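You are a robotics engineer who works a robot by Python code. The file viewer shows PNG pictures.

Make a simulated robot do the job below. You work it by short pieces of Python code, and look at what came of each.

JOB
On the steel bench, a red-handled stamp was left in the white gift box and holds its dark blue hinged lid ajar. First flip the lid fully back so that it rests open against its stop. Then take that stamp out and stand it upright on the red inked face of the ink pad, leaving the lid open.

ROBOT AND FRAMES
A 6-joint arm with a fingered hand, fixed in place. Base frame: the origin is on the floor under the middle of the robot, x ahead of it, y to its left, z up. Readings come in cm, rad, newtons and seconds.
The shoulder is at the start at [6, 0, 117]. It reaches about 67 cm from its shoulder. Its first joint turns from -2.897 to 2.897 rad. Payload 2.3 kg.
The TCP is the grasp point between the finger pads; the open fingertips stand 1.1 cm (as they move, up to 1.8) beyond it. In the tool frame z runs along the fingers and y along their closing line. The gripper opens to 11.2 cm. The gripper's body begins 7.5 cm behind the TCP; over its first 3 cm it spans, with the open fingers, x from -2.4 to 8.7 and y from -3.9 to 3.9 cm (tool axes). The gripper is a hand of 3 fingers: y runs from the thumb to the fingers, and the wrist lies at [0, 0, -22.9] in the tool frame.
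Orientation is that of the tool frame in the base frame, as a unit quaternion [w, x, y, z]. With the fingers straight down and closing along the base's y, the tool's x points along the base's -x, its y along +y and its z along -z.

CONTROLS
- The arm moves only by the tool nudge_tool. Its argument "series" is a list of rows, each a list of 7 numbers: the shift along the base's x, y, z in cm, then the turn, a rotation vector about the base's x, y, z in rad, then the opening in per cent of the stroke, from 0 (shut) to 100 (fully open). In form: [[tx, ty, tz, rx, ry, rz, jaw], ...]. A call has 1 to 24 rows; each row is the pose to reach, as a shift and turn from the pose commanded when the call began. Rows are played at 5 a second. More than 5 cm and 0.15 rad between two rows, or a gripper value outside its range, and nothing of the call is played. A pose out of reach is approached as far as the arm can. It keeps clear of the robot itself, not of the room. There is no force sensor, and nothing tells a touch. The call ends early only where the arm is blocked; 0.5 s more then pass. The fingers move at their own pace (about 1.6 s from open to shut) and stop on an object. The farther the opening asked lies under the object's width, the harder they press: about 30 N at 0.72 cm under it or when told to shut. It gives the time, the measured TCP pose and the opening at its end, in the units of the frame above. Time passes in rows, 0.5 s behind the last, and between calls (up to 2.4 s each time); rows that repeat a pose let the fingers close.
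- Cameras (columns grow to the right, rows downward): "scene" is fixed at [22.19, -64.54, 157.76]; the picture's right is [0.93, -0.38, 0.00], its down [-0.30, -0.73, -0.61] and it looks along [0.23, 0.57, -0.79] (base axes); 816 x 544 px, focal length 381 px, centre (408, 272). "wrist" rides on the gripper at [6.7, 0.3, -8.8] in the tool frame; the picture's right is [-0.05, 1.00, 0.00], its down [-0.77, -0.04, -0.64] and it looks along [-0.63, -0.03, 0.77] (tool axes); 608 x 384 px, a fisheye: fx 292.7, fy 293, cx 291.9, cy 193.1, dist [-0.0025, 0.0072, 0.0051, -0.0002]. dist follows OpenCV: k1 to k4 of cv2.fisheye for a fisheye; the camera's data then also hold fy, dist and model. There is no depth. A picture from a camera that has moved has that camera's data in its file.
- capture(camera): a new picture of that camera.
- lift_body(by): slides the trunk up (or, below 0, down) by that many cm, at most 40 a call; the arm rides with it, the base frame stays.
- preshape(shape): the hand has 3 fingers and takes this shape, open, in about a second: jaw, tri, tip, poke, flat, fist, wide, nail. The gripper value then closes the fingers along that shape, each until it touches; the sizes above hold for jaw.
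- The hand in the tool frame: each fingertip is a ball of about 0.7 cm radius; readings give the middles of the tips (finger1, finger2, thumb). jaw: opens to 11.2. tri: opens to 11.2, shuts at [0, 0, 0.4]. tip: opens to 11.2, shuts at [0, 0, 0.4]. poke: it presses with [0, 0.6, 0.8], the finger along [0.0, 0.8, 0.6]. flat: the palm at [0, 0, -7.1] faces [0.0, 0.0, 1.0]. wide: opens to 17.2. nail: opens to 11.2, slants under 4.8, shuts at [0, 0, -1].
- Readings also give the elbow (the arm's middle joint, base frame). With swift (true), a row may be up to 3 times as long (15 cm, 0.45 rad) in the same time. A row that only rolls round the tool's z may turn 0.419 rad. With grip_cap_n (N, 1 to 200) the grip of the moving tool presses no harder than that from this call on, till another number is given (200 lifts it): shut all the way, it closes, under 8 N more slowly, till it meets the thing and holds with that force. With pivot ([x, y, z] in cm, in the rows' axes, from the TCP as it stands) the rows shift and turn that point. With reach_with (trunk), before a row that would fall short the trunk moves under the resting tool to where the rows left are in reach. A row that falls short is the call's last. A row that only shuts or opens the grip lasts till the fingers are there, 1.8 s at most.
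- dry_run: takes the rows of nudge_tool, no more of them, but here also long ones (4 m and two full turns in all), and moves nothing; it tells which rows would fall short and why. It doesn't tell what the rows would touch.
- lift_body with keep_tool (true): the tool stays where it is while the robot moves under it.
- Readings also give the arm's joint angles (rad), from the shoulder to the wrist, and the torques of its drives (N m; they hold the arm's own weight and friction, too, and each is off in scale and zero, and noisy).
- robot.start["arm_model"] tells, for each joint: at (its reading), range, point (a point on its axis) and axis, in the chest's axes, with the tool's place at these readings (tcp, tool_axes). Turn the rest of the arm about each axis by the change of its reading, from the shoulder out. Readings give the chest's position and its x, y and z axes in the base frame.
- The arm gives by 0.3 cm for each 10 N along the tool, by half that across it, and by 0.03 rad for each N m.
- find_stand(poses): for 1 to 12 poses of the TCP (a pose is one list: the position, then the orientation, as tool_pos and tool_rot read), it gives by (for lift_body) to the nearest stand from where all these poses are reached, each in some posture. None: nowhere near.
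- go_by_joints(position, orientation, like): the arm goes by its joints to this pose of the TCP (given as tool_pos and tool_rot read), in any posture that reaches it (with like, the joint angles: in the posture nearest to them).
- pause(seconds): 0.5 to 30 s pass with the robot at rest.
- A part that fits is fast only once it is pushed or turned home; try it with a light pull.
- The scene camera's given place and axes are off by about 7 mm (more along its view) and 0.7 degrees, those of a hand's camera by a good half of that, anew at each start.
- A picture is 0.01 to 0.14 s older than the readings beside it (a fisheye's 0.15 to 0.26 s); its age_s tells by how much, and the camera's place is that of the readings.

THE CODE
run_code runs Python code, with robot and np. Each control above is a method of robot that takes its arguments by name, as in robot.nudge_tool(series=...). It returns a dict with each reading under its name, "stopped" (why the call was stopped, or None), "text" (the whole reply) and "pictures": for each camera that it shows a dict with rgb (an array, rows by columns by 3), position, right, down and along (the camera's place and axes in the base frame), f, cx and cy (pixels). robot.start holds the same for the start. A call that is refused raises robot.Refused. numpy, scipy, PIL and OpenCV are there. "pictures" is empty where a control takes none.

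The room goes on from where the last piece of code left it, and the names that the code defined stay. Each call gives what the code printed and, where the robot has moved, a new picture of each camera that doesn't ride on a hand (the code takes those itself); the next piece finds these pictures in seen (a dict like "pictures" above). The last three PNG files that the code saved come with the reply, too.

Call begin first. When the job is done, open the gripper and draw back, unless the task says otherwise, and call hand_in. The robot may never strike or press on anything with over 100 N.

Request:
begin()

```text
The code runs in /workdir/runs/start0.
time_s: 0.0
tool_pos: [-6.78, -28.16, 111.55]
tool_rot: [0.001, 0.0, 1.0, 0.0]
gripper_width: 11.22
shape: jaw
fingertips: [[1.08, 6.15, 0.5], [-0.91, 6.16, 0.54], [-0.02, -6.31, 0.4]]
joint angles: [1.99, 0.311, 0.0, 1.564, -0.438, 1.504, 2.285]
joint torques: [0.12, -5.2, -0.05, -3.39, 0.01, 0.0, 0.03]
elbow: [2.15, -9.26, 137.76]
trunk travel left (down, up): [-52.5, 6.5]
chest position: [-0.17, 0.03, 116.9]
chest axes: [[1.0, 0.0002, 0.0015], [-0.0002, 1.0, -0.0003], [-0.0015, 0.0003, 1.0]]
at 0 s; pictures: scene
```

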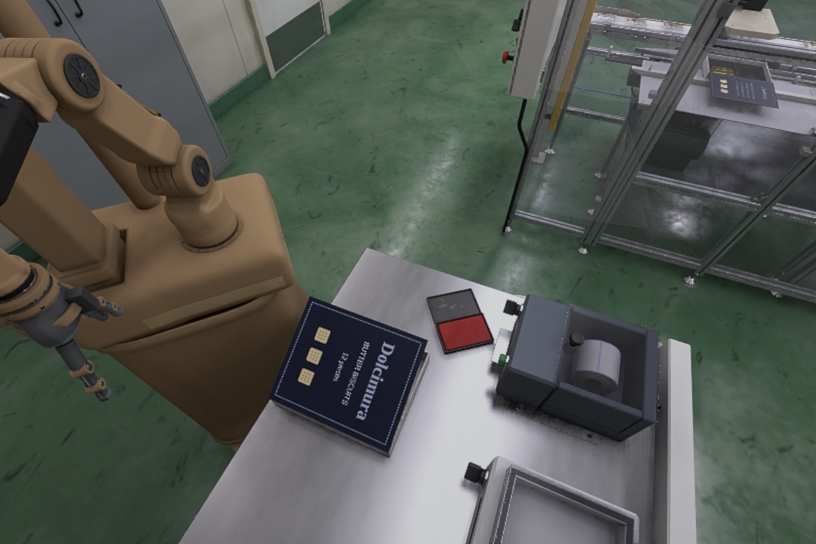

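```python
import numpy as np, cv2
from PIL import Image
s=robot.start
for k,v in s.items():
    if k!='pictures': print(k,':',v)
for k,v in s['pictures'].items():
    print(k,{a:b for a,b in v.items() if a!='rgb'})
im=s['pictures']['scene']['rgb']
Image.fromarray(im[230:500,240:560]).resize((1280,1080),Image.LANCZOS).save('a.png')
r=robot.capture(camera='wrist')
p=r['pictures']['wrist']
print({a:b for a,b in p.items() if a!='rgb'})
Image.fromarray(p['rgb']).save('w.png')
```

```text
stopped : None
text : time_s: 0.0
tool_pos: [-6.78, -28.16, 111.55]
tool_rot: [0.001, 0.0, 1.0, 0.0]
gripper_width: 11.22
shape: jaw
fingertips: [[1.08, 6.15, 0.5], [-0.91, 6.16, 0.54], [-0.02, -6.31, 0.4]]
joint angles: [1.99, 0.311, 0.0, 1.564, -0.438, 1.504, 2.285]
joint torques: [0.12, -5.2, -0.05, -3.39, 0.01, 0.0, 0.03]
elbow: [2.15, -9.26, 137.76]
trunk travel left (down, up): [-52.5, 6.5]
chest position: [-0.17, 0.03, 116.9]
chest axes: [[1.0, 0.0002, 0.0015], [-0.0002, 1.0, -0.0003], [-0.0015, 0.0003, 1.0]]
time_s : 0.0
tool_pos : [-6.78, -28.16, 111.55]
tool_rot : [0.001, 0.0, 1.0, 0.0]
gripper_width : 11.22
shape : jaw
fingertips : [[1.08, 6.15, 0.5], [-0.91, 6.16, 0.54], [-0.02, -6.31, 0.4]]
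joint angles : [1.99, 0.311, 0.0, 1.564, -0.438, 1.504, 2.285]
joint torques : [0.12, -5.2, -0.05, -3.39, 0.01, 0.0, 0.03]
elbow : [2.15, -9.26, 137.76]
trunk travel left (down, up) : [-52.5, 6.5]
chest position : [-0.17, 0.03, 116.9]
chest axes : [[1.0, 0.0002, 0.0015], [-0.0002, 1.0, -0.0003], [-0.0015, 0.0003, 1.0]]
arm_model : {'at': [1.99037, 0.31084, 0.0, 1.56399, -0.43843, 1.50482, 2.28394], 'range': [[-2.86234, 2.86234], [-1.46608, 2.05949], [0.0, 0.0], [0.03491, 2.56563], [-2.86234, 2.86234], [-2.86234, 2.86234], [-3.00197, 3.00197]], 'point': [[6.16, -0.03, -14.12], [6.18, -0.04, 0.0], [5.34, -1.96, 6.54], [2.2, -9.04, 20.87], [-0.79, -15.75, 21.71], [-6.38, -28.26, 17.42], [-6.4, -28.26, 10.42]], 'axis': [[-0.0015, 0.0003, -1.0], [0.9132, -0.4074, -0.0015], [0.0, 0.0, 0.0], [0.9132, -0.4074, -0.0015], [-0.3892, -0.8712, -0.2991], [0.5656, -0.6546, -0.5016], [-0.0021, 0.0003, -1.0]], 'slides': [False, False, False, False, False, False, False], 'tcp': [-6.43, -28.26, -5.46], 'tool_axes': [[-1.0, -0.0003, 0.0021], [-0.0003, 1.0, 0.0004], [-0.0021, 0.0003, -1.0]]}
scene {'position': array([ 22.19, -64.54, 157.76]), 'right': array([ 0.9259, -0.3777,  0.    ]), 'down': array([-0.2984, -0.7314, -0.6132]), 'along': array([ 0.2316,  0.5678, -0.7899]), 'f': 381.0, 'cx': 408.0, 'cy': 272.0, 'age_s': 0.101}
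wrist {'position': array([-13.56, -27.87, 120.36]), 'right': array([0.0475, 0.9988, 0.001 ]), 'down': array([ 0.7696, -0.0373,  0.6375]), 'along': array([ 0.6368, -0.0295, -0.7705]), 'f': 292.7, 'cx': 291.9, 'cy': 193.1, 'fy': 293.0, 'dist': array([-0.0025,  0.0072,  0.0051, -0.0002]), 'model': 'fisheye', 'age_s': 0.226}
{'position': array([-13.56, -27.87, 120.36]), 'right': array([0.0475, 0.9988, 0.001 ]), 'down': array([ 0.7696, -0.0373,  0.6375]), 'along': array([ 0.6368, -0.0295, -0.7705]), 'f': 292.7, 'cx': 291.9, 'cy': 193.1, 'fy': 293.0, 'dist': array([-0.0025,  0.0072,  0.0051, -0.0002]), 'model': 'fisheye', 'age_s': 0.226}
at 0 s; pictures: a.png, w.png
```

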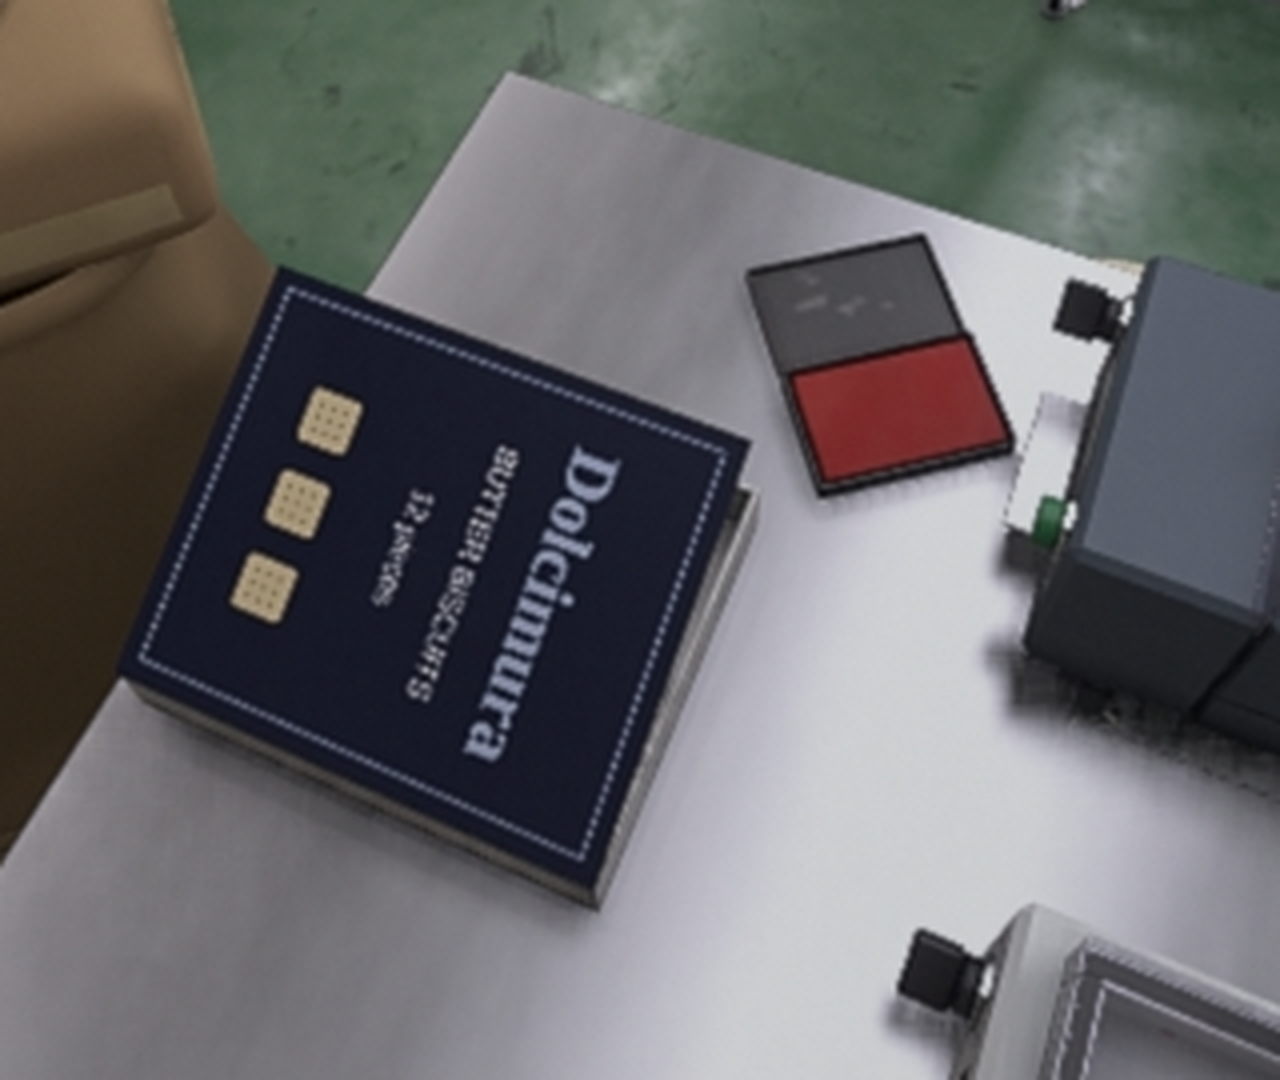

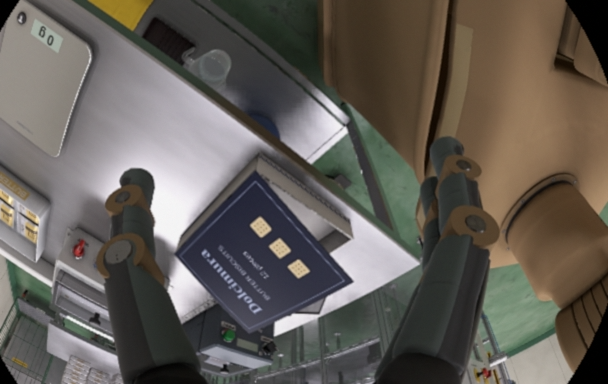

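```python
from scipy.spatial.transform import Rotation as R
def ray(c,u,v):
    if c.get('model')=='fisheye':
        K=np.array([[c['f'],0,c['cx']],[0,c['fy'],c['cy']],[0,0,1.]])
        x=(u-c['cx'])/c['f'];y=(v-c['cy'])/c['fy']
        td=np.hypot(x,y);k=c['dist'];t=td
        for i in range(20):
            t=t-(t*(1+k[0]*t**2+k[1]*t**4+k[2]*t**6+k[3]*t**8)-td)/(1+3*k[0]*t**2+5*k[1]*t**4+7*k[2]*t**6+9*k[3]*t**8)
        d=np.array([x/td*np.sin(t),y/td*np.sin(t),np.cos(t)]) if td>1e-9 else np.array([0,0,1.])
    else:
        d=np.array([(u-c['cx'])/c['f'],(v-c['cy'])/c['f'],1.])
    d=d[0]*np.array(c['right'])+d[1]*np.array(c['down'])+d[2]*np.array(c['along'])
    return np.array(c['position'],float),d/np.linalg.norm(d)
def proj(c,P):
    q=np.array(P,float)-c['position'];x,y,z=q@c['right'],q@c['down'],q@c['along']
    if c.get('model')=='fisheye':
        r=np.hypot(x,y);t=np.arctan2(r,z);k=c['dist']
        td=t*(1+k[0]*t**2+k[1]*t**4+k[2]*t**6+k[3]*t**8)
        return np.array([c['cx']+c['f']*td*x/r,c['cy']+c['fy']*td*y/r])
    return np.array([c['cx']+c['f']*x/z,c['cy']+c['f']*y/z])
def tri(*obs):
    A=np.zeros((3,3));b=np.zeros(3);rs=[]
    for c,u,v in obs:
        o,d=ray(c,u,v);M=np.eye(3)-np.outer(d,d);A+=M;b+=M@o;rs.append((o,M))
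    P=np.linalg.solve(A,b)
    return P.round(2),[round(float(np.linalg.norm(M@(P-o))),2) for o,M in rs]
def onz(c,u,v,z):
    o,d=ray(c,u,v);return (o+d*(z-o[2])/d[2]).round(2)
def crop(c,box,k,name):
    im=c['rgb'] if isinstance(c,dict) else c
    x0,y0,x1,y1=box
    Image.fromarray(im[y0:y1,x0:x1]).resize(((x1-x0)*k,(y1-y0)*k),Image.LANCZOS).save(name)
S0=s['pictures']['scene'];W0=p
for n,a,b in [('free far',(310,296.5),(353,281)),('hinge far',(427.2,340),(250,333)),('hinge near',(389,451.5),(176,254)),('free near',(269.5,398),(256,172)),('bench corner',(367,247.5),(421,263))]:
    print(n,tri((S0,*a),(W0,*b)))
crop(W0,(150,120,450,370),4,'w.png')
```

```text
free far (array([ 20.31, -20.93,  98.82]), [0.25, 0.25])
hinge far (array([ 36.7 , -37.61,  99.18]), [0.3, 0.3])
hinge near (array([ 24.7 , -49.76,  90.16]), [0.48, 0.48])
free near (array([  8.1 , -33.21,  89.95]), [0.34, 0.34])
bench corner (array([36.69, -1.78, 85.36]), [0.36, 0.36])
at 0 s; pictures: w.png
```

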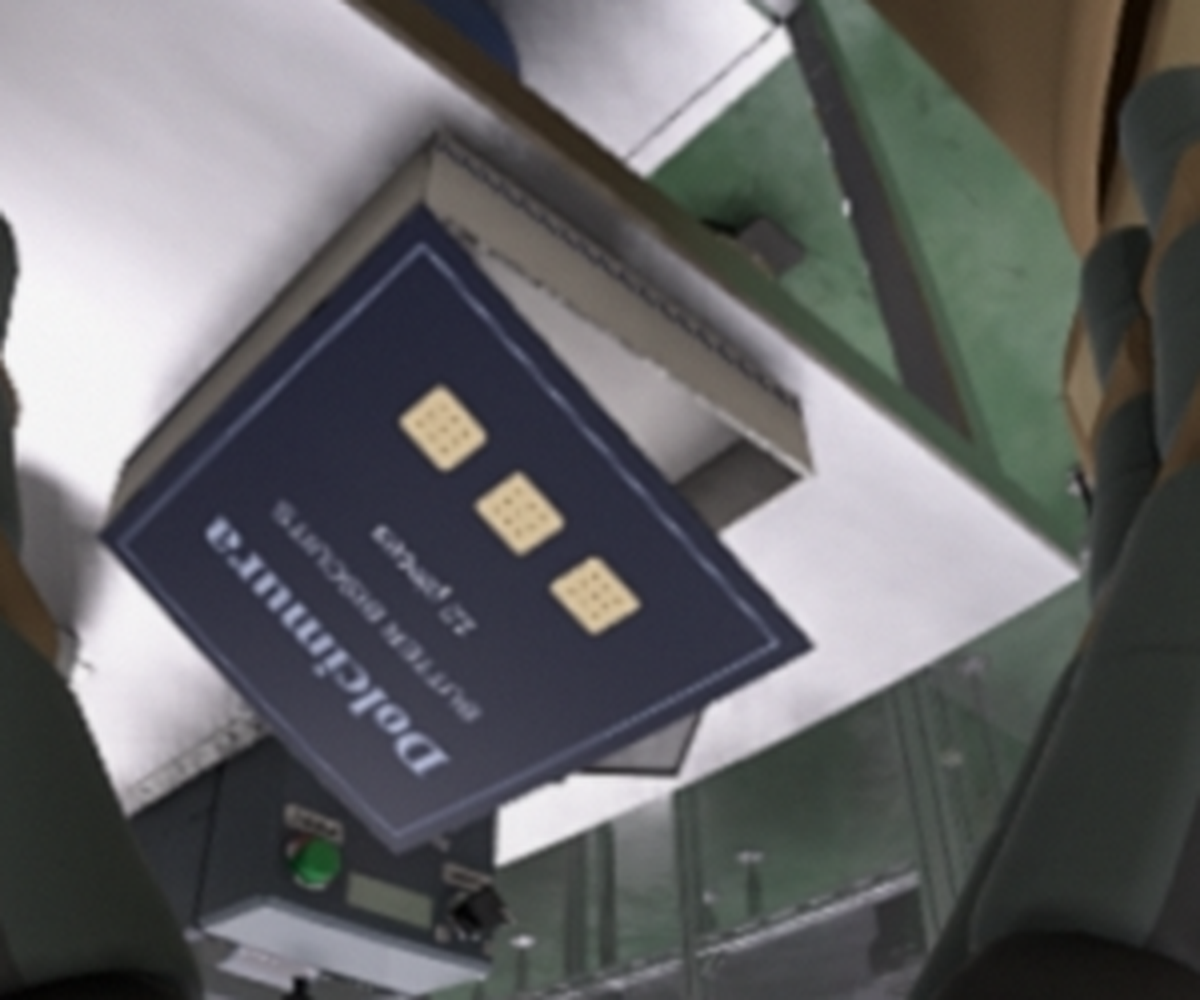

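```python
from scipy.spatial.transform import Slerp
def q2R(q): return R.from_quat([q[1],q[2],q[3],q[0]])
def R2q(r):
    q=r.as_quat();return [float(q[3]),float(q[0]),float(q[1]),float(q[2])]
def frame(x=None,y=None,z=None):
    z=np.array(z,float);z/=np.linalg.norm(z)
    if x is not None:
        x=np.array(x,float);x=x-z*(x@z);x/=np.linalg.norm(x);y=np.cross(z,x)
    else:
        y=np.array(y,float);y=y-z*(y@z);y/=np.linalg.norm(y);x=np.cross(y,z)
    return R.from_matrix(np.c_[x,y,z])
ST={'p':np.array(s['tool_pos'],float),'R':q2R(s['tool_rot']),'g':100.,'last':s}
def show(r):
    print('t',r['time_s'],'pos',r['tool_pos'],'rot',r['tool_rot'],'w',r['gripper_width'],'stopped',r['stopped'])
    print('   q',r['joint angles'],'tq',r['joint torques'],'chest',r['chest position'])
def interp(wps,step=2.5,astep=0.1,p0=None,R0=None,g0=None):
    p0=ST['p'] if p0 is None else p0;R0=ST['R'] if R0 is None else R0;g0=ST['g'] if g0 is None else g0
    out=[]
    for p1,R1,g1 in wps:
        p1=p0 if p1 is None else np.array(p1,float);R1=R0 if R1 is None else R1;g1=g0 if g1 is None else g1
        rv=(R1*R0.inv()).as_rotvec()
        n=max(1,int(np.ceil(max(np.linalg.norm(p1-p0)/step,np.linalg.norm(rv)/astep)-1e-6)))
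        for i in range(1,n+1):
            t=i/n;out.append((p0+(p1-p0)*t,R.from_rotvec(rv*t)*R0,g0+(g1-g0)*t))
        p0,R0,g0=p1,R1,g1
    return out
def rows(ps):
    return [[float(a) for a in (*(p-ST['p']),*(r*ST['R'].inv()).as_rotvec(),g)] for p,r,g in ps]
def play(ps,**kw):
    for i in range(0,len(ps),24):
        ch=ps[i:i+24]
        r=robot.nudge_tool(series=rows(ch),**kw);ST['last']=r
        e=np.linalg.norm(np.array(r['tool_pos'])-ch[-1][0]);ea=(q2R(r['tool_rot'])*ch[-1][1].inv()).magnitude()
        if r['stopped'] or e>0.8 or ea>0.06:
            print('PROBLEM',e,ea,r['text']);ST['p']=np.array(r['tool_pos'],float);ST['R']=q2R(r['tool_rot']);ST['g']=ch[-1][2];return r
        ST['p'],ST['R'],ST['g']=ch[-1]
    show(r);print('   err',round(e,2),round(ea,3));return r
def go(wps,step=2.5,astep=0.1,**kw): return play(interp(wps,step,astep),**kw)
def dry(wps):
    ps=interp(wps,1e9,1e9);r=robot.dry_run(series=rows(ps));print(r['text']);return r
CAMS={}
def cap(name,cam='wrist',k=2):
    r=robot.capture(camera=cam);c=r['pictures'][cam];CAMS[name]=c
    im=Image.fromarray(c['rgb']);im.resize((im.width*k,im.height*k),Image.LANCZOS).save(name+'.png');return c
def az(a): return np.array([np.cos(np.radians(a)),np.sin(np.radians(a)),0])
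DOWN=np.array([0,0,-1.]);UP=-DOWN
for n,uv,z in [('pad',(465,333),86.5),('bench edge',(180,543),85.3),('bench far',(690,345),85.3),('knob',(512,308),92)]:
    print(n,onz(S0,*uv,z))
wp=[([10,-28,113],frame(x=az(255),z=DOWN),100),([24,-24,113],frame(x=az(330),z=DOWN),100),([33,-18,112],frame(x=az(45),z=DOWN),100)]
r=dry(wp)
```

```text
pad [ 48.06 -32.91  86.5 ]
bench edge [ -9.41 -48.37  85.3 ]
bench far [ 90.84 -52.71  85.3 ]
knob [ 57.57 -33.86  92.  ]
would fall short: row 3 (row 3: joint 6 at its end (1 is at the shoulder); short by 6.3 cm and 2.81 rad; another posture of the arm reaches the last pose; with reach_with the robot looks for a place from which the rows are in reach)
fingertips at the last pose, as now bent (base frame): [[38.2, -21.7, 111.5], [36.8, -23.1, 111.5], [28.7, -13.6, 111.6]]
at 0 s; pictures: scene
```

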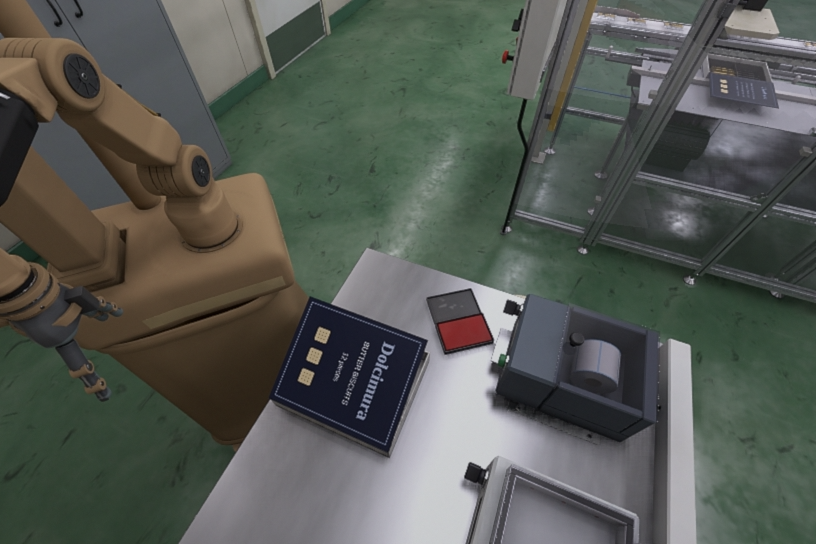

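```python
AM=s['arm_model'];JA=np.array(AM['at']);JP=np.array(AM['point']);JX=np.array(AM['axis']);JR=np.array(AM['range'])
IDX=[0,1,3,4,5,6]
def fk(q,chest=None,pts=False):
    last=ST['last'];chest=np.array(last['chest position'] if chest is None else chest,float)
    C=np.array(s['chest axes']).T
    Rm=np.eye(3);t=np.zeros(3);P=[]
    for i in IDX:
        a=JX[i]/np.linalg.norm(JX[i]);Ri=R.from_rotvec(a*(q[i]-JA[i])).as_matrix()
        P.append(chest+C@(Rm@JP[i]+t))
        t=t+Rm@(JP[i]-Ri@JP[i]);Rm=Rm@Ri
    p=chest+C@(Rm@np.array(AM['tcp'])+t);Rt=R.from_matrix(C@Rm@np.array(AM['tool_axes']).T)
    return (p,Rt,P) if pts else (p,Rt)
from scipy.optimize import least_squares
def ik(p,Rt,q0,chest=None):
    q0=np.array(q0,float)
    def f(x):
        q=q0.copy();q[IDX]=x;a,b=fk(q,chest);return np.r_[a-p,20*(b*Rt.inv()).as_rotvec(),0.01*(x-q0[IDX])]
    x0=np.clip(q0[IDX],JR[IDX,0]+1e-4,JR[IDX,1]-1e-4)
    o=least_squares(f,x0,bounds=(JR[IDX,0],JR[IDX,1]));q=q0.copy();q[IDX]=o.x
    return q,np.linalg.norm(o.fun[:6])
def sim(wps,chest=None,q0=None,p0=None,R0=None,every=3):
    q=np.array(ST['last']['joint angles'] if q0 is None else q0);ps=interp(wps,4,0.2,p0,R0)
    for i,(p,r,g) in enumerate(ps):
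        q,e=ik(p,r,q,chest)
        if i%every==0 or i==len(ps)-1 or e>0.1:
            P=fk(q,chest,True)[2];print(i,p.round(1),'q',q[IDX].round(2),'e',round(e,2),'elbow',P[2].round(0),'wrist',P[4].round(0))
    return q
print(fk(s['joint angles'])[0])
q=sim(wp)
```

```text
[ -6.57895648 -28.25100362 111.4336861 ]
0 [ -4.4 -28.1 111.8] q [ 1.93  0.27  1.61 -0.43  1.5   2.16] e 0.0 elbow [  3.  -8. 138.] wrist [ -4. -28. 135.]
3 [  2.8 -28.1 112.4] q [ 1.69  0.19  1.69 -0.43  1.5   1.84] e 0.0 elbow [  5.  -7. 139.] wrist [  3. -28. 135.]
6 [ 10. -28. 113.] q [ 1.43  0.18  1.67 -0.45  1.53  1.52] e 0.0 elbow [  7.  -7. 139.] wrist [ 10. -28. 136.]
9 [ 16.  -26.3 113. ] q [ 1.21  0.18  1.68 -0.45  1.53  1.19] e 0.0 elbow [  8.  -7. 139.] wrist [ 16. -26. 136.]
12 [ 22.  -24.6 113. ] q [ 0.99  0.23  1.6  -0.46  1.56  0.83] e 0.0 elbow [ 10.  -7. 138.] wrist [ 22. -25. 136.]
15 [ 26.6 -22.3 112.7] q [ 0.83  0.28  1.55 -0.46  1.56  0.43] e 0.0 elbow [ 12.  -7. 138.] wrist [ 27. -22. 136.]
18 [ 30.4 -19.7 112.3] q [ 0.68  0.33  1.5  -0.46  1.57  0.02] e 0.0 elbow [ 14.  -6. 138.] wrist [ 30. -20. 135.]
20 [ 33. -18. 112.] q [ 0.59  0.38  1.44 -0.47  1.58 -0.27] e 0.0 elbow [ 15.  -6. 137.] wrist [ 33. -18. 135.]
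at 0 s; pictures: none, as the robot has not moved
```

```python
r=go(wp[:2],step=3,astep=0.13)
c=cap('v1')
r=go(wp[2:],step=3,astep=0.13)
c=cap('v2')
```

```text
t 5.4 pos [24.08, -23.97, 113.03] rot [0.002, 0.966, -0.259, -0.001] w 11.22 stopped None
   q [0.922, 0.267, 0.0, 1.557, -0.468, 1.569, 0.71] tq [-0.12, -4.75, 0.03, -3.54, 0.01, 0.03, 0.05] chest [0.03, 0.07, 117.05]
   err 0.09 0.004
t 8.1 pos [33.05, -17.95, 112.09] rot [0.0, 0.924, 0.383, -0.001] w 11.22 stopped None
   q [0.586, 0.387, 0.0, 1.424, -0.471, 1.588, -0.271] tq [0.68, -5.98, -0.01, -3.33, 0.07, -0.03, 0.04] chest [0.07, 0.09, 117.05]
   err 0.11 0.002
at 8 s; pictures: scene, v1.png, v2.png
```

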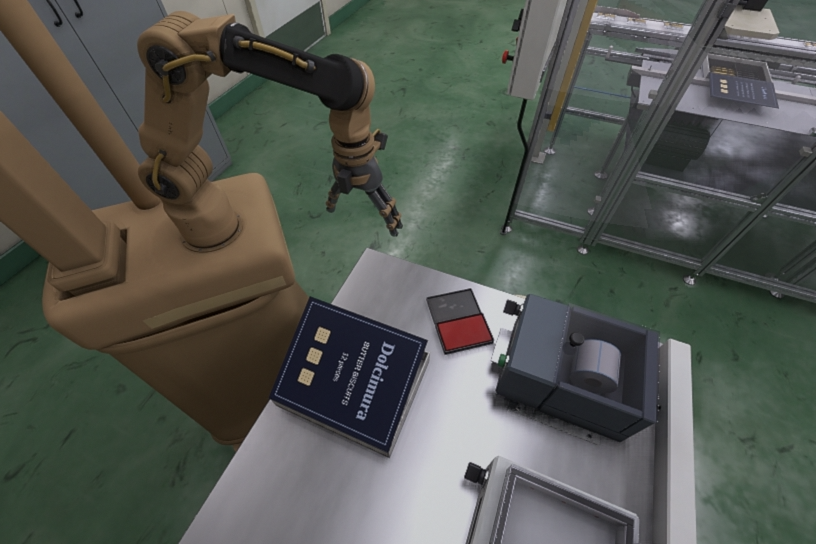

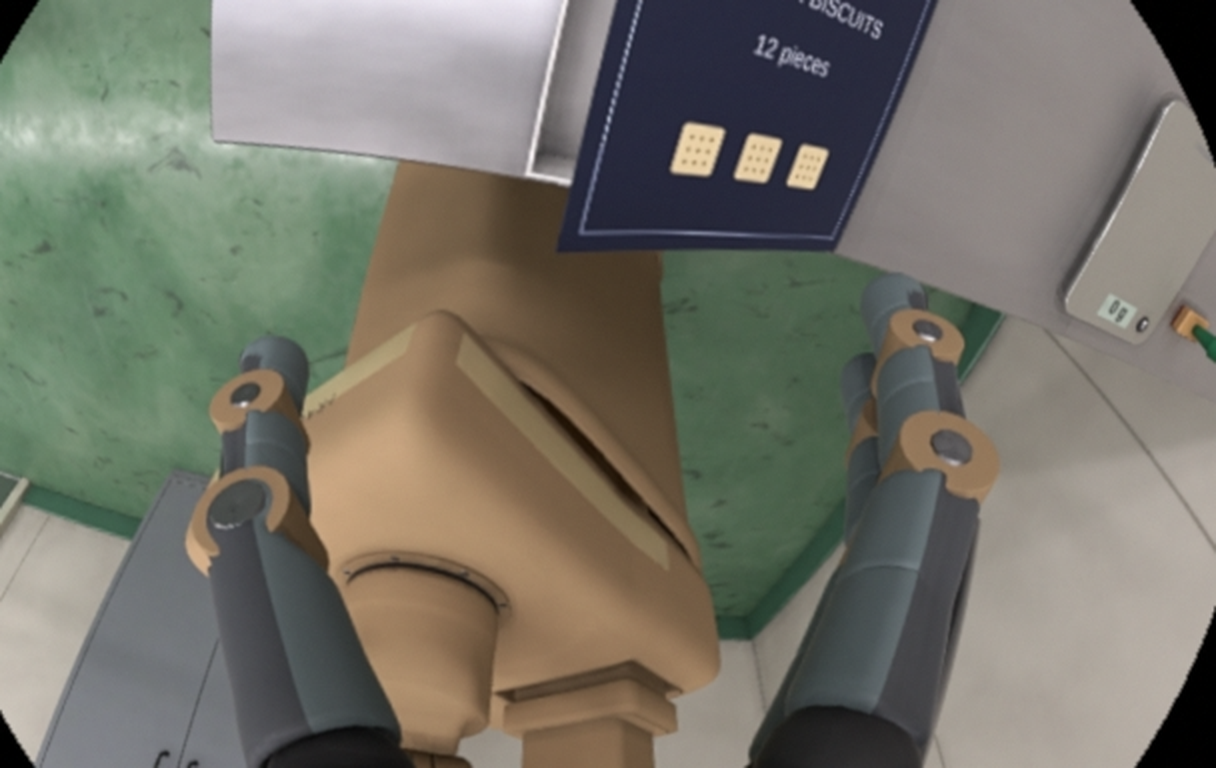

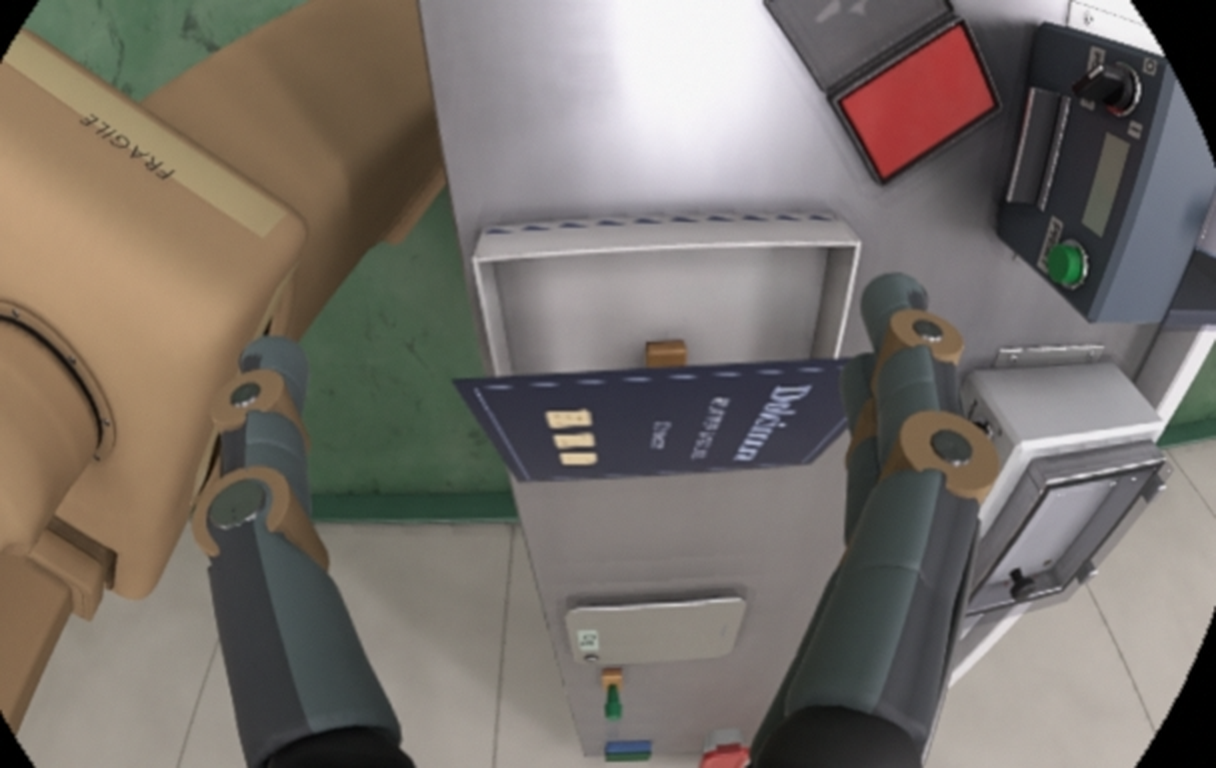

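```python
v1,v2=CAMS['v1'],CAMS['v2']
print('trunk corner',tri((v1,220,156),(v2,151,111)))
print('F1',tri((v1,558/2,251/2),(v2,453/2,380/2),(W0,353,281.5)))
print('H1',tri((v1,836/2,250/2),(v2,518/2,482/2),(W0,256.5,171)))
print('front rim 1',tri((v1,527/2,176/2),(v2,474/2,258/2),(W0,150+812/4,120+472/4)))
print('H2',tri((v2,812/2,464/2),(W0,175.5,254.5),(S0,389,451.5)))
r=go([([38,-16,99],None,None)])
c=cap('v3')
```

```text
trunk corner (array([18.17, -9.53, 91.08]), [0.3, 0.3])
F1 (array([ 20.58, -20.79,  98.64]), [0.25, 0.23, 0.3])
H1 (array([  8.01, -33.4 ,  89.63]), [0.24, 0.21, 0.08])
front rim 1 (array([ 21.98, -19.31,  89.44]), [0.33, 0.24, 0.34])
H2 (array([ 25.13, -49.95,  89.97]), [0.49, 0.59, 0.62])
t 9.8 pos [37.92, -16.13, 98.92] rot [0.0, 0.924, 0.381, 0.0] w 11.22 stopped None
   q [0.468, 0.717, 0.0, 1.504, -0.291, 1.077, 0.031] tq [0.82, -6.52, -0.09, -3.12, 0.05, 0.01, 0.0] chest [0.07, 0.09, 117.05]
   err 0.17 0.003
at 10 s; pictures: scene, v3.png
```

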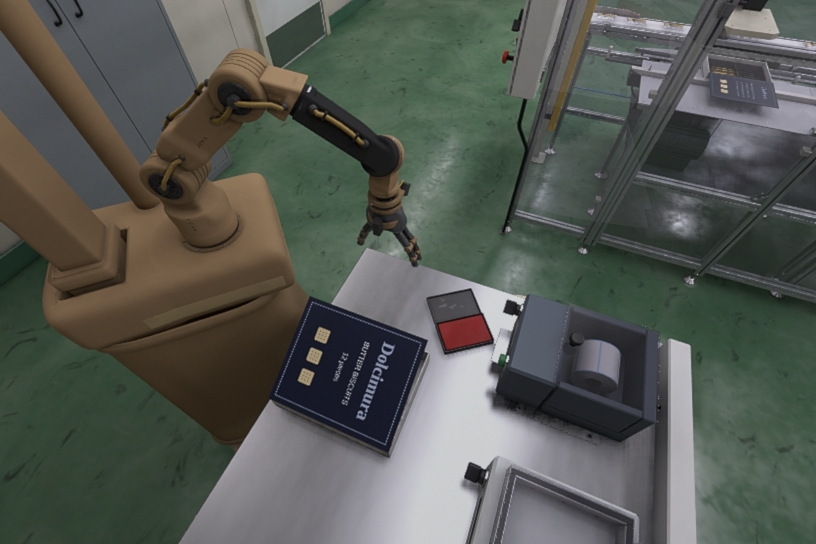

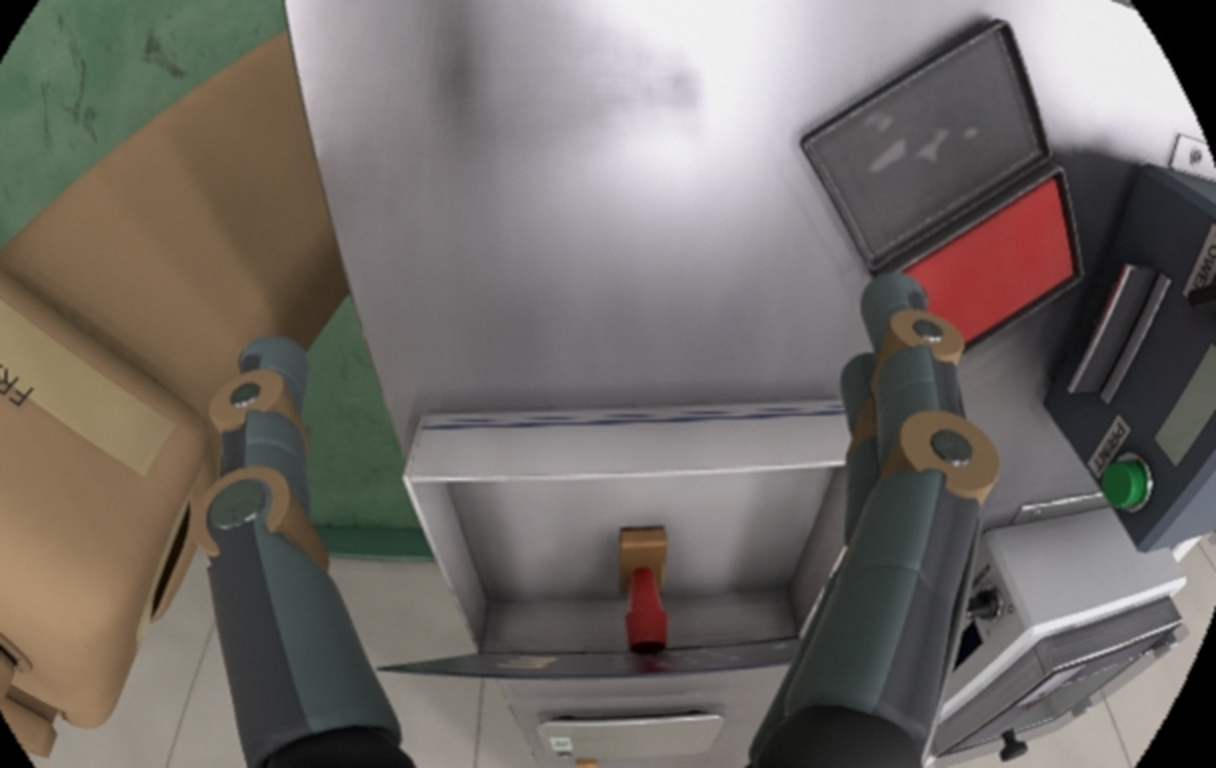

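```python
v3=CAMS['v3']
crop(v3,(180,190,430,350),5,'a.png')
crop(v2,(215,95,445,250),5,'b.png')
crop(v2,(370,0,520,100),6,'c.png')
```

```text
at 10 s; pictures: a.png, b.png, c.png
```

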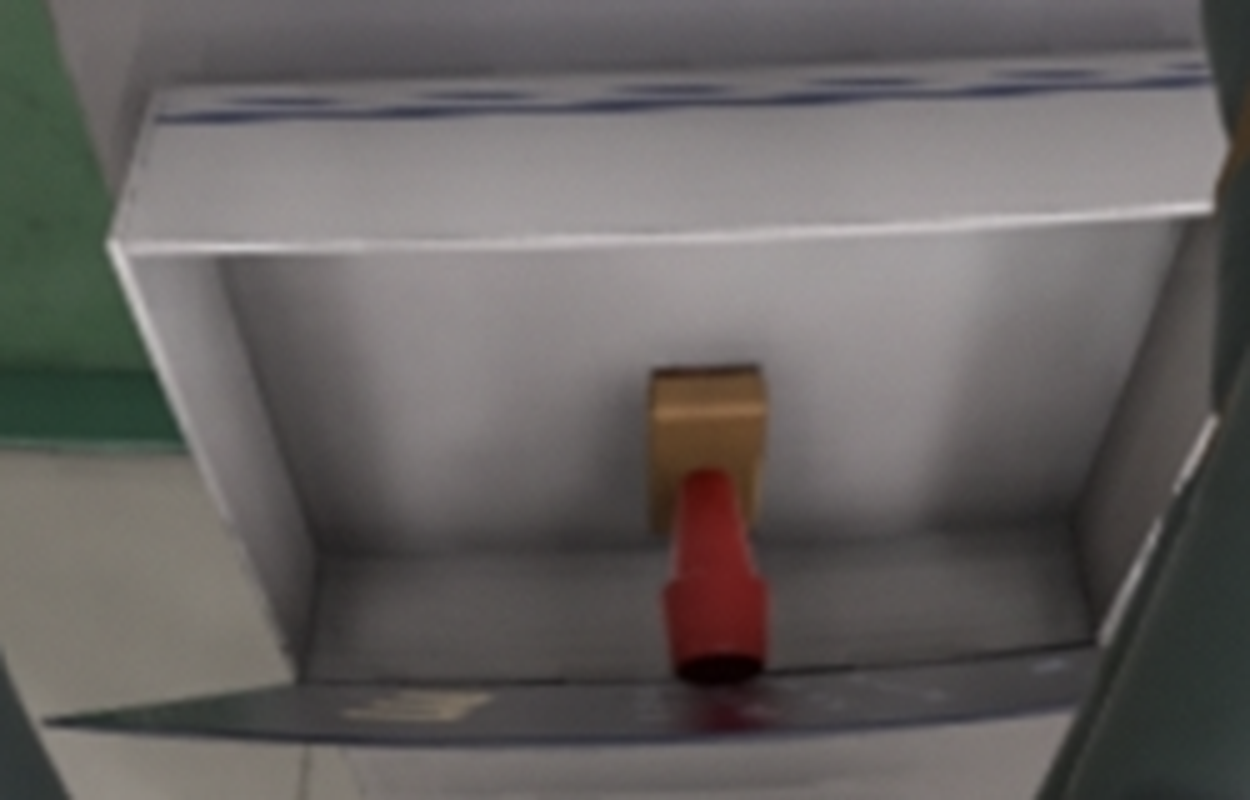

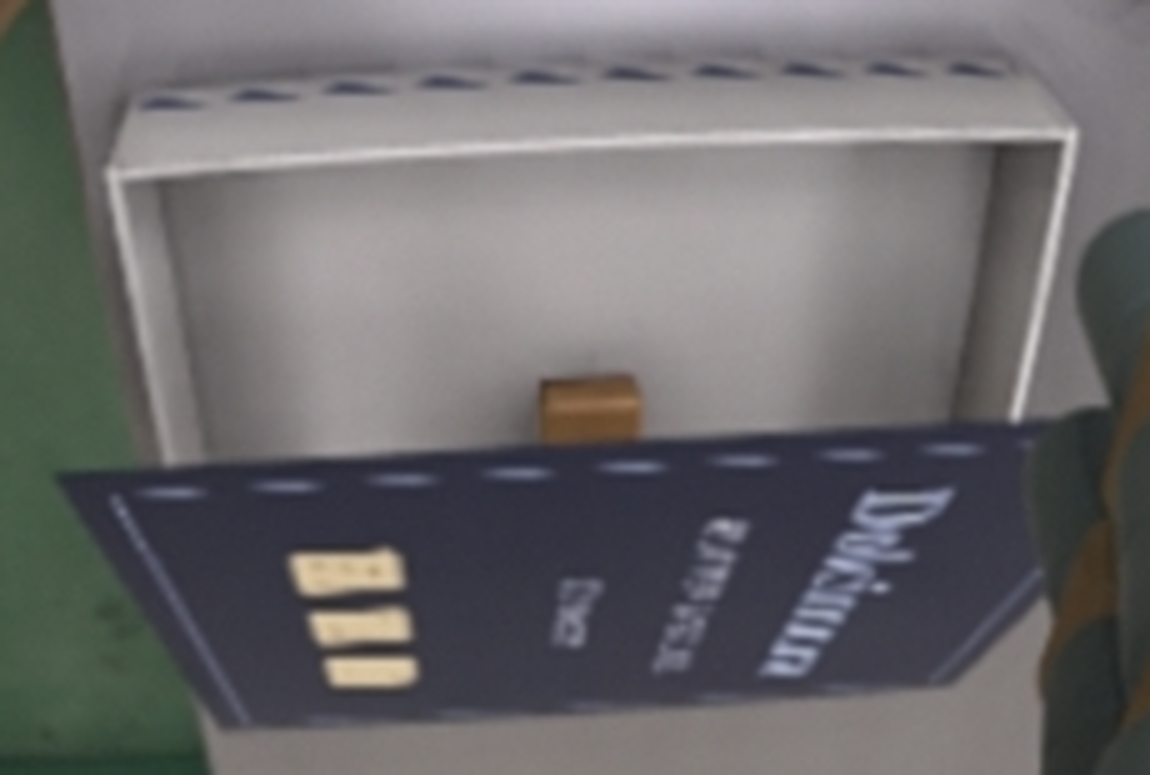

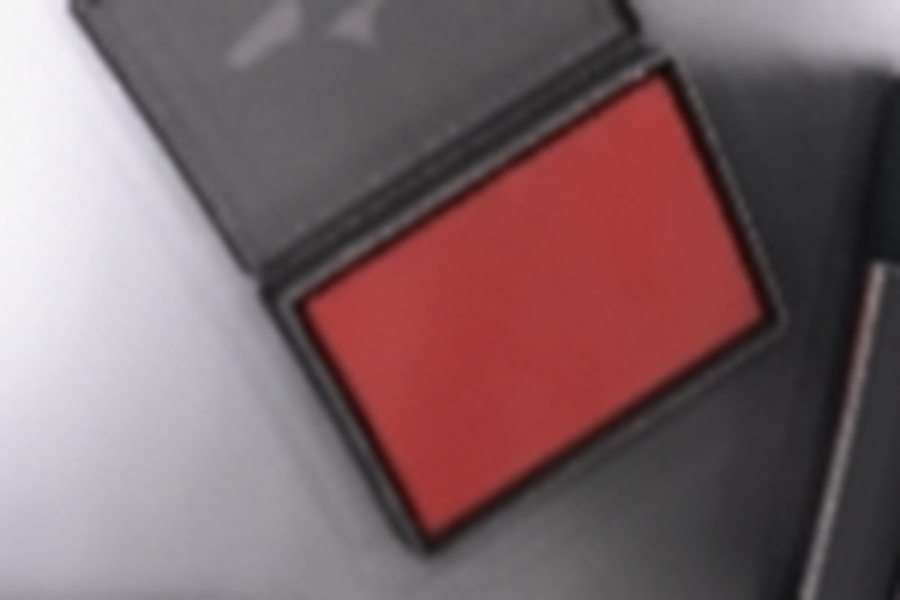

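```python
CAMS['W0']=W0;CAMS['S0']=S0
OBS={
'F1':{'v1':(279,125.5),'v2':(226.4,189.6),'v3':(188.4,334.4),'W0':(353.75,281.75),'S0':(310,296.5)},
'F2':{'W0':(150+398/4,120+853/4),'S0':(427.5,340.2)},
'H1':{'v1':(418,125),'v2':(259,241),'v3':(239.4,326.6),'W0':(256.25,170.75),'S0':(269.5,398)},
'H2':{'v2':(406,231.8),'v3':(400,318.6),'W0':(175,254.5),'S0':(389,452)},
'R1':{'v1':(263.5,88),'v2':(236.6,129.2),'v3':(201.8,238.2),'W0':(353.5,238)},
'R2':{'v2':(430.4,120.8),'S0':(429.25,353)},
'B1':{'v2':(241,114),'v3':(210.6,207.6),'W0':(350,219.25)},
'P1':{'v2':(420,50.5),'S0':(438,324.5)},
'P2':{'v2':(480,11.7),'v3':(528.5,90),'S0':(481.5,315)},
'P3':{'v2':(497.5,52.5),'v3':(537.5,136),'S0':(491.5,340)},
'P4':{'v2':(441.7,90),'S0':(447,350.75)},
'b1':{'v1':(349,75),'v2':(215+348/5,95+572/5),'W0':(150+595/4,120+596/4),'S0':(240+330/4,230+421/4)},
'b2':{'v1':(378.5,79),'v2':(215+360/5,95+626/5),'W0':(150+520/4,120+514/4),'S0':(240+298/4,230+504/4)},
'b3':{'v1':(403.5,83.5),'v2':(215+371/5,95+672/5),'W0':(150+443/4,120+428/4),'S0':(240+265/4,230+589/4)},
'bench':{'v1':(106.5,70),'W0':(420,263.25),'S0':(367,247.75)},
'stampF':{'v2':(215+590/5,95+402/5),'v3':(180+708/5,190+412/5)},
'green':{'v2':(533,132.5),'v3':(562,242),'W0':(150+315/4,120+862/4)},
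}
def corr(c,x):
    d=dict(c);M=np.c_[c['right'],c['down'],c['along']]
    d['position']=c['position']+M@x[:3];M2=M@R.from_rotvec(x[3:6]).as_matrix()
    d['right'],d['down'],d['along']=M2.T;return d
CAL={'w':np.zeros(6),'s':np.zeros(6)}
def CC(c):
    if isinstance(c,str): c=CAMS[c]
    return corr(c,CAL['w'] if c.get('model')=='fisheye' else CAL['s'])
PTS={}
def ba(verbose=True):
    names=list(OBS)
    P0=np.array([tri(*[(CAMS[v],*uv) for v,uv in OBS[n].items()])[0] for n in names])
    def f(x):
        cs={v:corr(c,x[:6] if c.get('model')=='fisheye' else x[6:12]) for v,c in CAMS.items()}
        res=[x[:3]/0.3,x[3:6]/0.006,x[6:9]/0.6,x[9:12]/0.01]
        for i,n in enumerate(names):
            for v,uv in OBS[n].items(): res.append((proj(cs[v],x[12+3*i:15+3*i])-uv)/0.8)
        return np.concatenate(res)
    o=least_squares(f,np.r_[np.zeros(12),P0.ravel()],loss='soft_l1')
    CAL['w']=o.x[:6];CAL['s']=o.x[6:12];print('wrist',o.x[:6].round(3),'scene',o.x[6:12].round(3),'rms',np.sqrt(np.mean(o.fun[12:]**2))*0.8)
    for i,n in enumerate(names):
        PTS[n]=o.x[12+3*i:15+3*i]
        if verbose: print(n,PTS[n].round(2),[round(float(np.linalg.norm(proj(CC(v),PTS[n])-uv)),1) for v,uv in OBS[n].items()])
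ba()
```

```text
wrist [ 0.402 -0.098  0.125 -0.003 -0.004  0.001] scene [ 2.630e-01 -1.760e-01 -1.044e+00 -6.000e-03  3.000e-03  1.000e-03] rms 1.311895912215121
F1 [ 20.53 -20.84  98.62] [0.5, 0.8, 1.4, 0.5, 0.3]
F2 [ 37.23 -37.85  98.89] [0.2, 0.2]
H1 [  8.   -33.29  89.68] [0.2, 2.9, 0.8, 1.1, 1.0]
H2 [ 25.07 -50.19  89.72] [3.5, 2.2, 1.3, 0.4]
R1 [ 21.94 -19.35  89.5 ] [0.6, 0.9, 0.4, 0.4]
R2 [ 39.22 -36.2   89.2 ] [0.6, 2.0]
B1 [ 21.89 -19.32  85.14] [0.4, 0.3, 0.3]
P1 [ 44.14 -29.39  86.06] [0.1, 0.1]
P2 [ 53.47 -31.1   86.86] [6.9, 1.0, 1.2]
P3 [ 52.76 -37.22  86.58] [5.2, 0.8, 0.3]
P4 [ 43.28 -35.74  86.1 ] [0.2, 0.4]
b1 [ 20.53 -28.31  96.07] [0.3, 1.5, 0.4, 0.1]
b2 [ 18.05 -30.78  94.24] [0.7, 1.8, 0.4, 0.1]
b3 [ 15.5  -33.29  92.42] [1.1, 2.3, 0.4, 0.3]
bench [37.17 -1.87 85.02] [0.2, 0.7, 0.7]
stampF [ 23.81 -34.27  87.31] [1.5, 0.9]
green [ 49.28 -45.01  94.45] [6.7, 2.8, 0.8]
at 10 s; pictures: none, as the robot has not moved
```

```python
def cap(name,cam='wrist',k=2,wait=0.8):
    if wait: ST['last']=robot.pause(seconds=wait)
    r=robot.capture(camera=cam);c=r['pictures'][cam];CAMS[name]=c
    im=Image.fromarray(c['rgb']);im.resize((im.width*k,im.height*k),Image.LANCZOS).save(name+'.png');return c
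c=cap('v3b')
print(np.abs(c['rgb'].astype(int)-v3['rgb']).mean())
H=np.array([8.02,-33.3,89.6]);hh=az(-44.75);nn=az(45.25)
def rad(th): return np.cos(np.radians(th))*nn+np.sin(np.radians(th))*UP
def nor(th): return -np.sin(np.radians(th))*nn+np.cos(np.radians(th))*UP
def lidpose(th,r=17.,s_=4.5,lean=25,tth=None,off=0.):
    tth=th if tth is None else tth
    z=-rad(tth)*np.cos(np.radians(lean))+hh*np.sin(np.radians(lean))
    return H+s_*hh+r*rad(th)+off*nor(th),frame(y=nor(tth),z=z)
pg,Rg=lidpose(27)
ppre=pg-Rg.apply([0,0,7.])
print(Rg.as_matrix().round(2),pg,ppre)
wpA=[([33,-16,104],None,None),(ppre+np.array([1,1,1.]),Rg,40),(ppre,Rg,40)]
wpB=[(pg,Rg,40)]+[(*lidpose(t,tth=min(t,90+(t-90)*0.4)),15) for t in range(35,136,10)]
q=sim(wpA+wpB,every=2)
```

```text
11.017555281432749
[[ 0.91 -0.32 -0.27]
 [-0.37 -0.32 -0.87]
 [ 0.19  0.89 -0.41]] [ 21.8796233  -25.71080961  97.3178385 ] [ 23.75823425 -19.61365041 100.19802437]
0 [ 35.5 -16.  101.5] q [ 0.5   0.56  1.66 -0.29  1.08 -0.01] e 0.0 elbow [ 19.  -7. 135.] wrist [ 36. -16. 124.]
2 [ 32.1 -16.3 103.7] q [ 0.49  0.33  1.94 -0.38  0.91  0.28] e 0.0 elbow [ 15.  -5. 138.] wrist [ 31. -13. 126.]
4 [ 30.3 -16.9 103.1] q [ 0.34  0.24  2.22 -0.85  0.68  1.2 ] e 0.0 elbow [ 14.  -3. 139.] wrist [ 29.  -8. 124.]
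6 [ 28.4 -17.5 102.4] q [ 0.15  0.31  2.36 -1.39  0.84  2.08] e 0.0 elbow [ 16.  -1. 138.] wrist [ 28.  -3. 120.]
8 [ 26.6 -18.  101.8] q [ 0.    0.53  2.34 -1.57  1.15  2.55] e 0.0 elbow [ 20.   0. 135.] wrist [ 29.  -0. 116.]
10 [ 24.8 -18.6 101.2] q [-0.05  0.79  2.19 -1.57  1.43  2.79] e 0.0 elbow [ 25.   1. 131.] wrist [ 31.   1. 111.]
12 [ 22.8 -22.7  98.8] q [ 0.12  0.88  2.24 -1.77  1.36  2.96] e 0.0 elbow [ 26.  -2. 129.] wrist [ 29.  -3. 108.]
13 [ 21.9 -25.7  97.3] q [ 0.26  0.95  2.22 -1.93  1.35  3.  ] e 0.11 elbow [ 26.  -5. 128.] wrist [ 28.  -6. 107.]
14 [ 21.  -26.6  99.4] q [ 0.37  0.72  2.35 -1.95  1.19  3.  ] e 0.4 elbow [ 22.  -6. 132.] wrist [ 27.  -8. 111.]
15 [ 19.7 -27.9 101.6] q [ 0.57  0.45  2.47 -2.    0.95  3.  ] e 0.13 elbow [ 17.  -7. 136.] wrist [ 23. -11. 116.]
16 [ 18.1 -29.5 103.5] q [ 0.82  0.24  2.49 -1.94  0.62  2.89] e 0.0 elbow [ 12.  -6. 139.] wrist [ 20. -14. 121.]
18 [ 14.3 -33.3 106. ] q [1.36 0.16 2.22 0.05 0.31 0.75] e 0.0 elbow [  8.  -6. 139.] wrist [ 11. -23. 126.]
20 [ 10.2 -37.5 106.5] q [1.68 0.43 1.73 0.27 0.92 0.1 ] e 0.0 elbow [  5. -12. 137.] wrist [  3. -31. 127.]
22 [  6.2 -41.6 105. ] q [ 1.82  0.77  1.22  0.15  1.32 -0.02] e 0.0 elbow [  2. -17. 131.] wrist [ -3. -37. 125.]
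24 [  2.8 -45.  101.6] q [ 1.91  1.34  0.27 -0.09  1.92 -0.11] e 0.74 elbow [ -1. -22. 119.] wrist [ -8. -42. 121.]
at 11 s; pictures: scene, v3b.png
```

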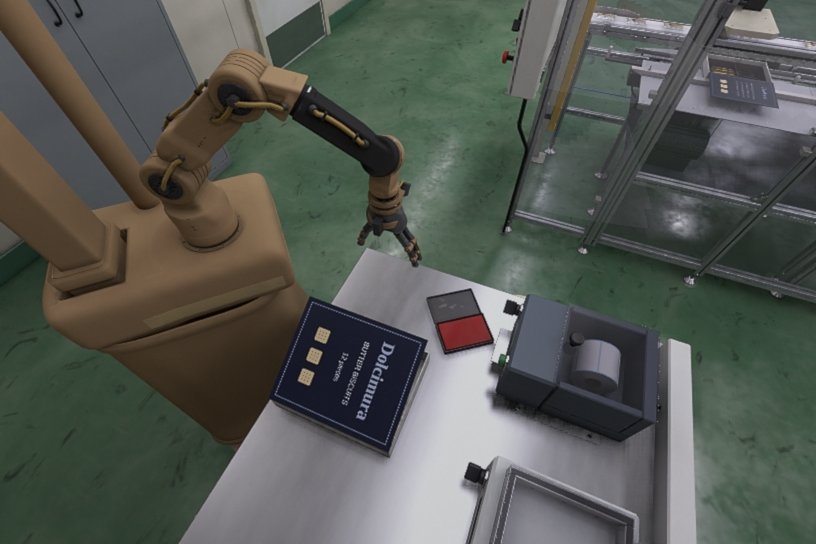

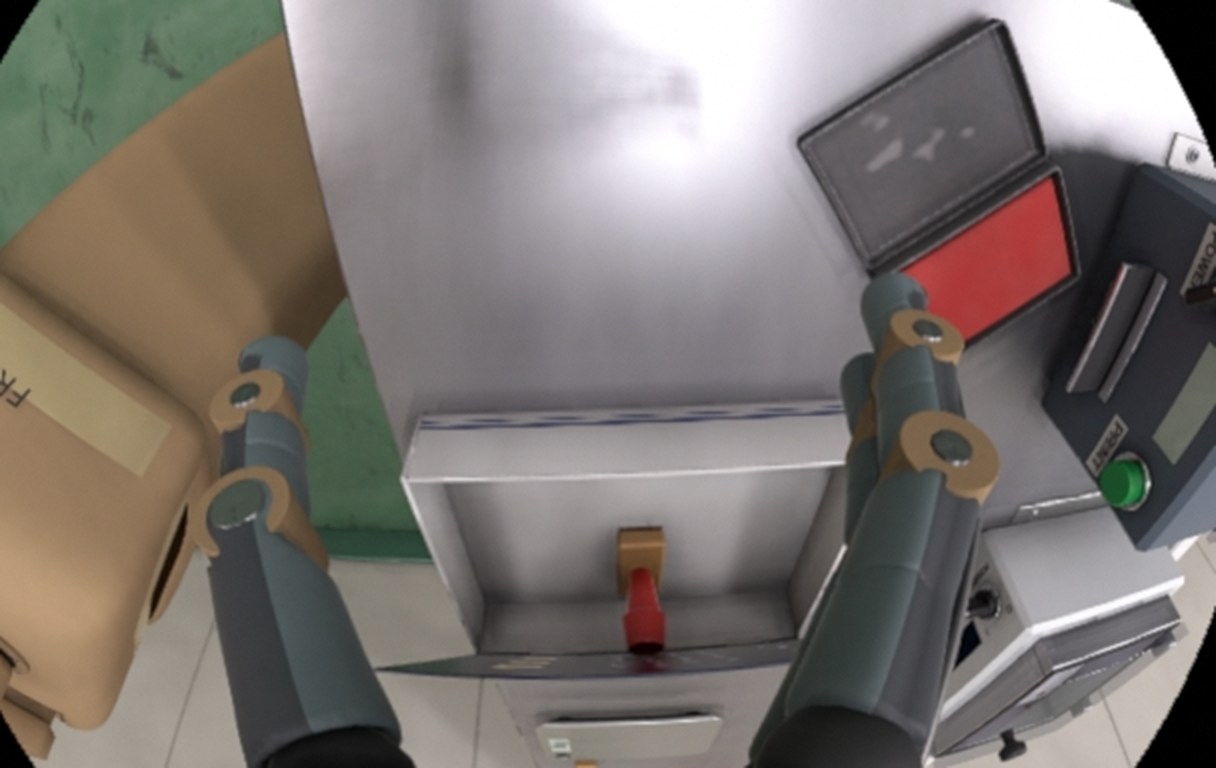

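```python
def evalpath(wps,chest,q0,p0,R0):
    q=np.array(q0);Q=[];E=[]
    for p_,r_,g in interp(wps,4,0.2,p0,R0):
        q,e=ik(p_,r_,q,chest);Q.append(q[IDX]);E.append(e)
    return np.array(Q),np.array(E)
def sched(t,l0,l1,t0=35):
    lean=np.interp(t,[27,70,125],[l0,l0,l1]);tth=np.interp(t,[27,90,135],[t0,90,110])
    return dict(lean=lean,tth=tth)
for dz in [0,-6,-12]:
  for l0 in [0,10]:
    ch=np.array([0.07,0.09,117.05+dz])
    pg,Rg=lidpose(27,**sched(27,l0,30));ppre=pg-Rg.apply([0,0,7.])
    q0,e=ik(ST['p'],ST['R'],ST['last']['joint angles'],ch)
    w=[([36,-16,104],None,None),(ppre,Rg,40),(pg,Rg,40)]+[(*lidpose(t,**sched(t,l0,30)),15) for t in range(35,136,10)]
    Q,E=evalpath(w,ch,q0,ST['p'],ST['R'])
    print(dz,l0,'min',Q.min(0).round(2),'max',Q.max(0).round(2),'maxE',E.max().round(2),'maxstep',np.abs(np.diff(Q,axis=0)).max().round(2))
```

```text
0 0 min [ 0.23  0.39  0.27 -1.37  1.   -0.13] max [1.95 1.37 1.96 0.18 1.91 2.33] maxE 0.41 maxstep 0.68
0 10 min [ 0.17  0.26  0.27 -1.55  0.7  -0.13] max [1.95 1.37 2.18 0.18 1.91 2.62] maxE 0.41 maxstep 0.68
-6 0 min [ 0.23  0.29  0.27 -1.36  1.27 -0.15] max [1.95 1.24 1.89 0.04 2.04 2.14] maxE 0.96 maxstep 0.49
-6 10 min [ 0.17  0.14  0.27 -1.49  0.98 -0.15] max [1.95 1.24 2.12 0.04 2.04 2.4 ] maxE 0.96 maxstep 0.49
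-12 0 min [ 0.23  0.23  0.27 -1.44  1.54 -0.31] max [ 1.95  1.11  1.81 -0.11  2.21  1.91] maxE 2.03 maxstep 0.31
-12 10 min [ 0.17  0.07  0.27 -1.45  1.25 -0.31] max [ 1.95  1.11  2.04 -0.11  2.21  2.13] maxE 2.03 maxstep 0.4
at 11 s; pictures: none, as the robot has not moved
```

```python
SC=lambda t: sched(t,4,30,32)
pg,Rg=lidpose(27,**SC(27));ppre=pg-Rg.apply([0,0,7.])
print(pg,ppre)
r=go([([35,-16,104],None,60),(ppre,Rg,45)],step=2,astep=0.1)
c=cap('v4');print(ST['last']['fingertips'])
```

```text
[ 21.8796233  -25.71080961  97.3178385 ] [ 25.70193105 -21.16141274 101.01823735]
t 15.2 pos [25.83, -21.29, 100.92] rot [0.462, 0.814, -0.317, -0.154] w 4.98 stopped None
   q [0.194, 0.873, 0.0, 1.723, -1.347, 1.59, 2.232] tq [0.32, -7.05, 0.12, -1.85, -0.19, 0.33, 0.02] chest [-0.05, 0.11, 116.95]
   err 0.21 0.007
[[1.04, 3.17, 0.43], [-1.0, 3.11, 0.38], [0.1, -3.38, 0.34]]
at 16 s; pictures: scene, v4.png
```

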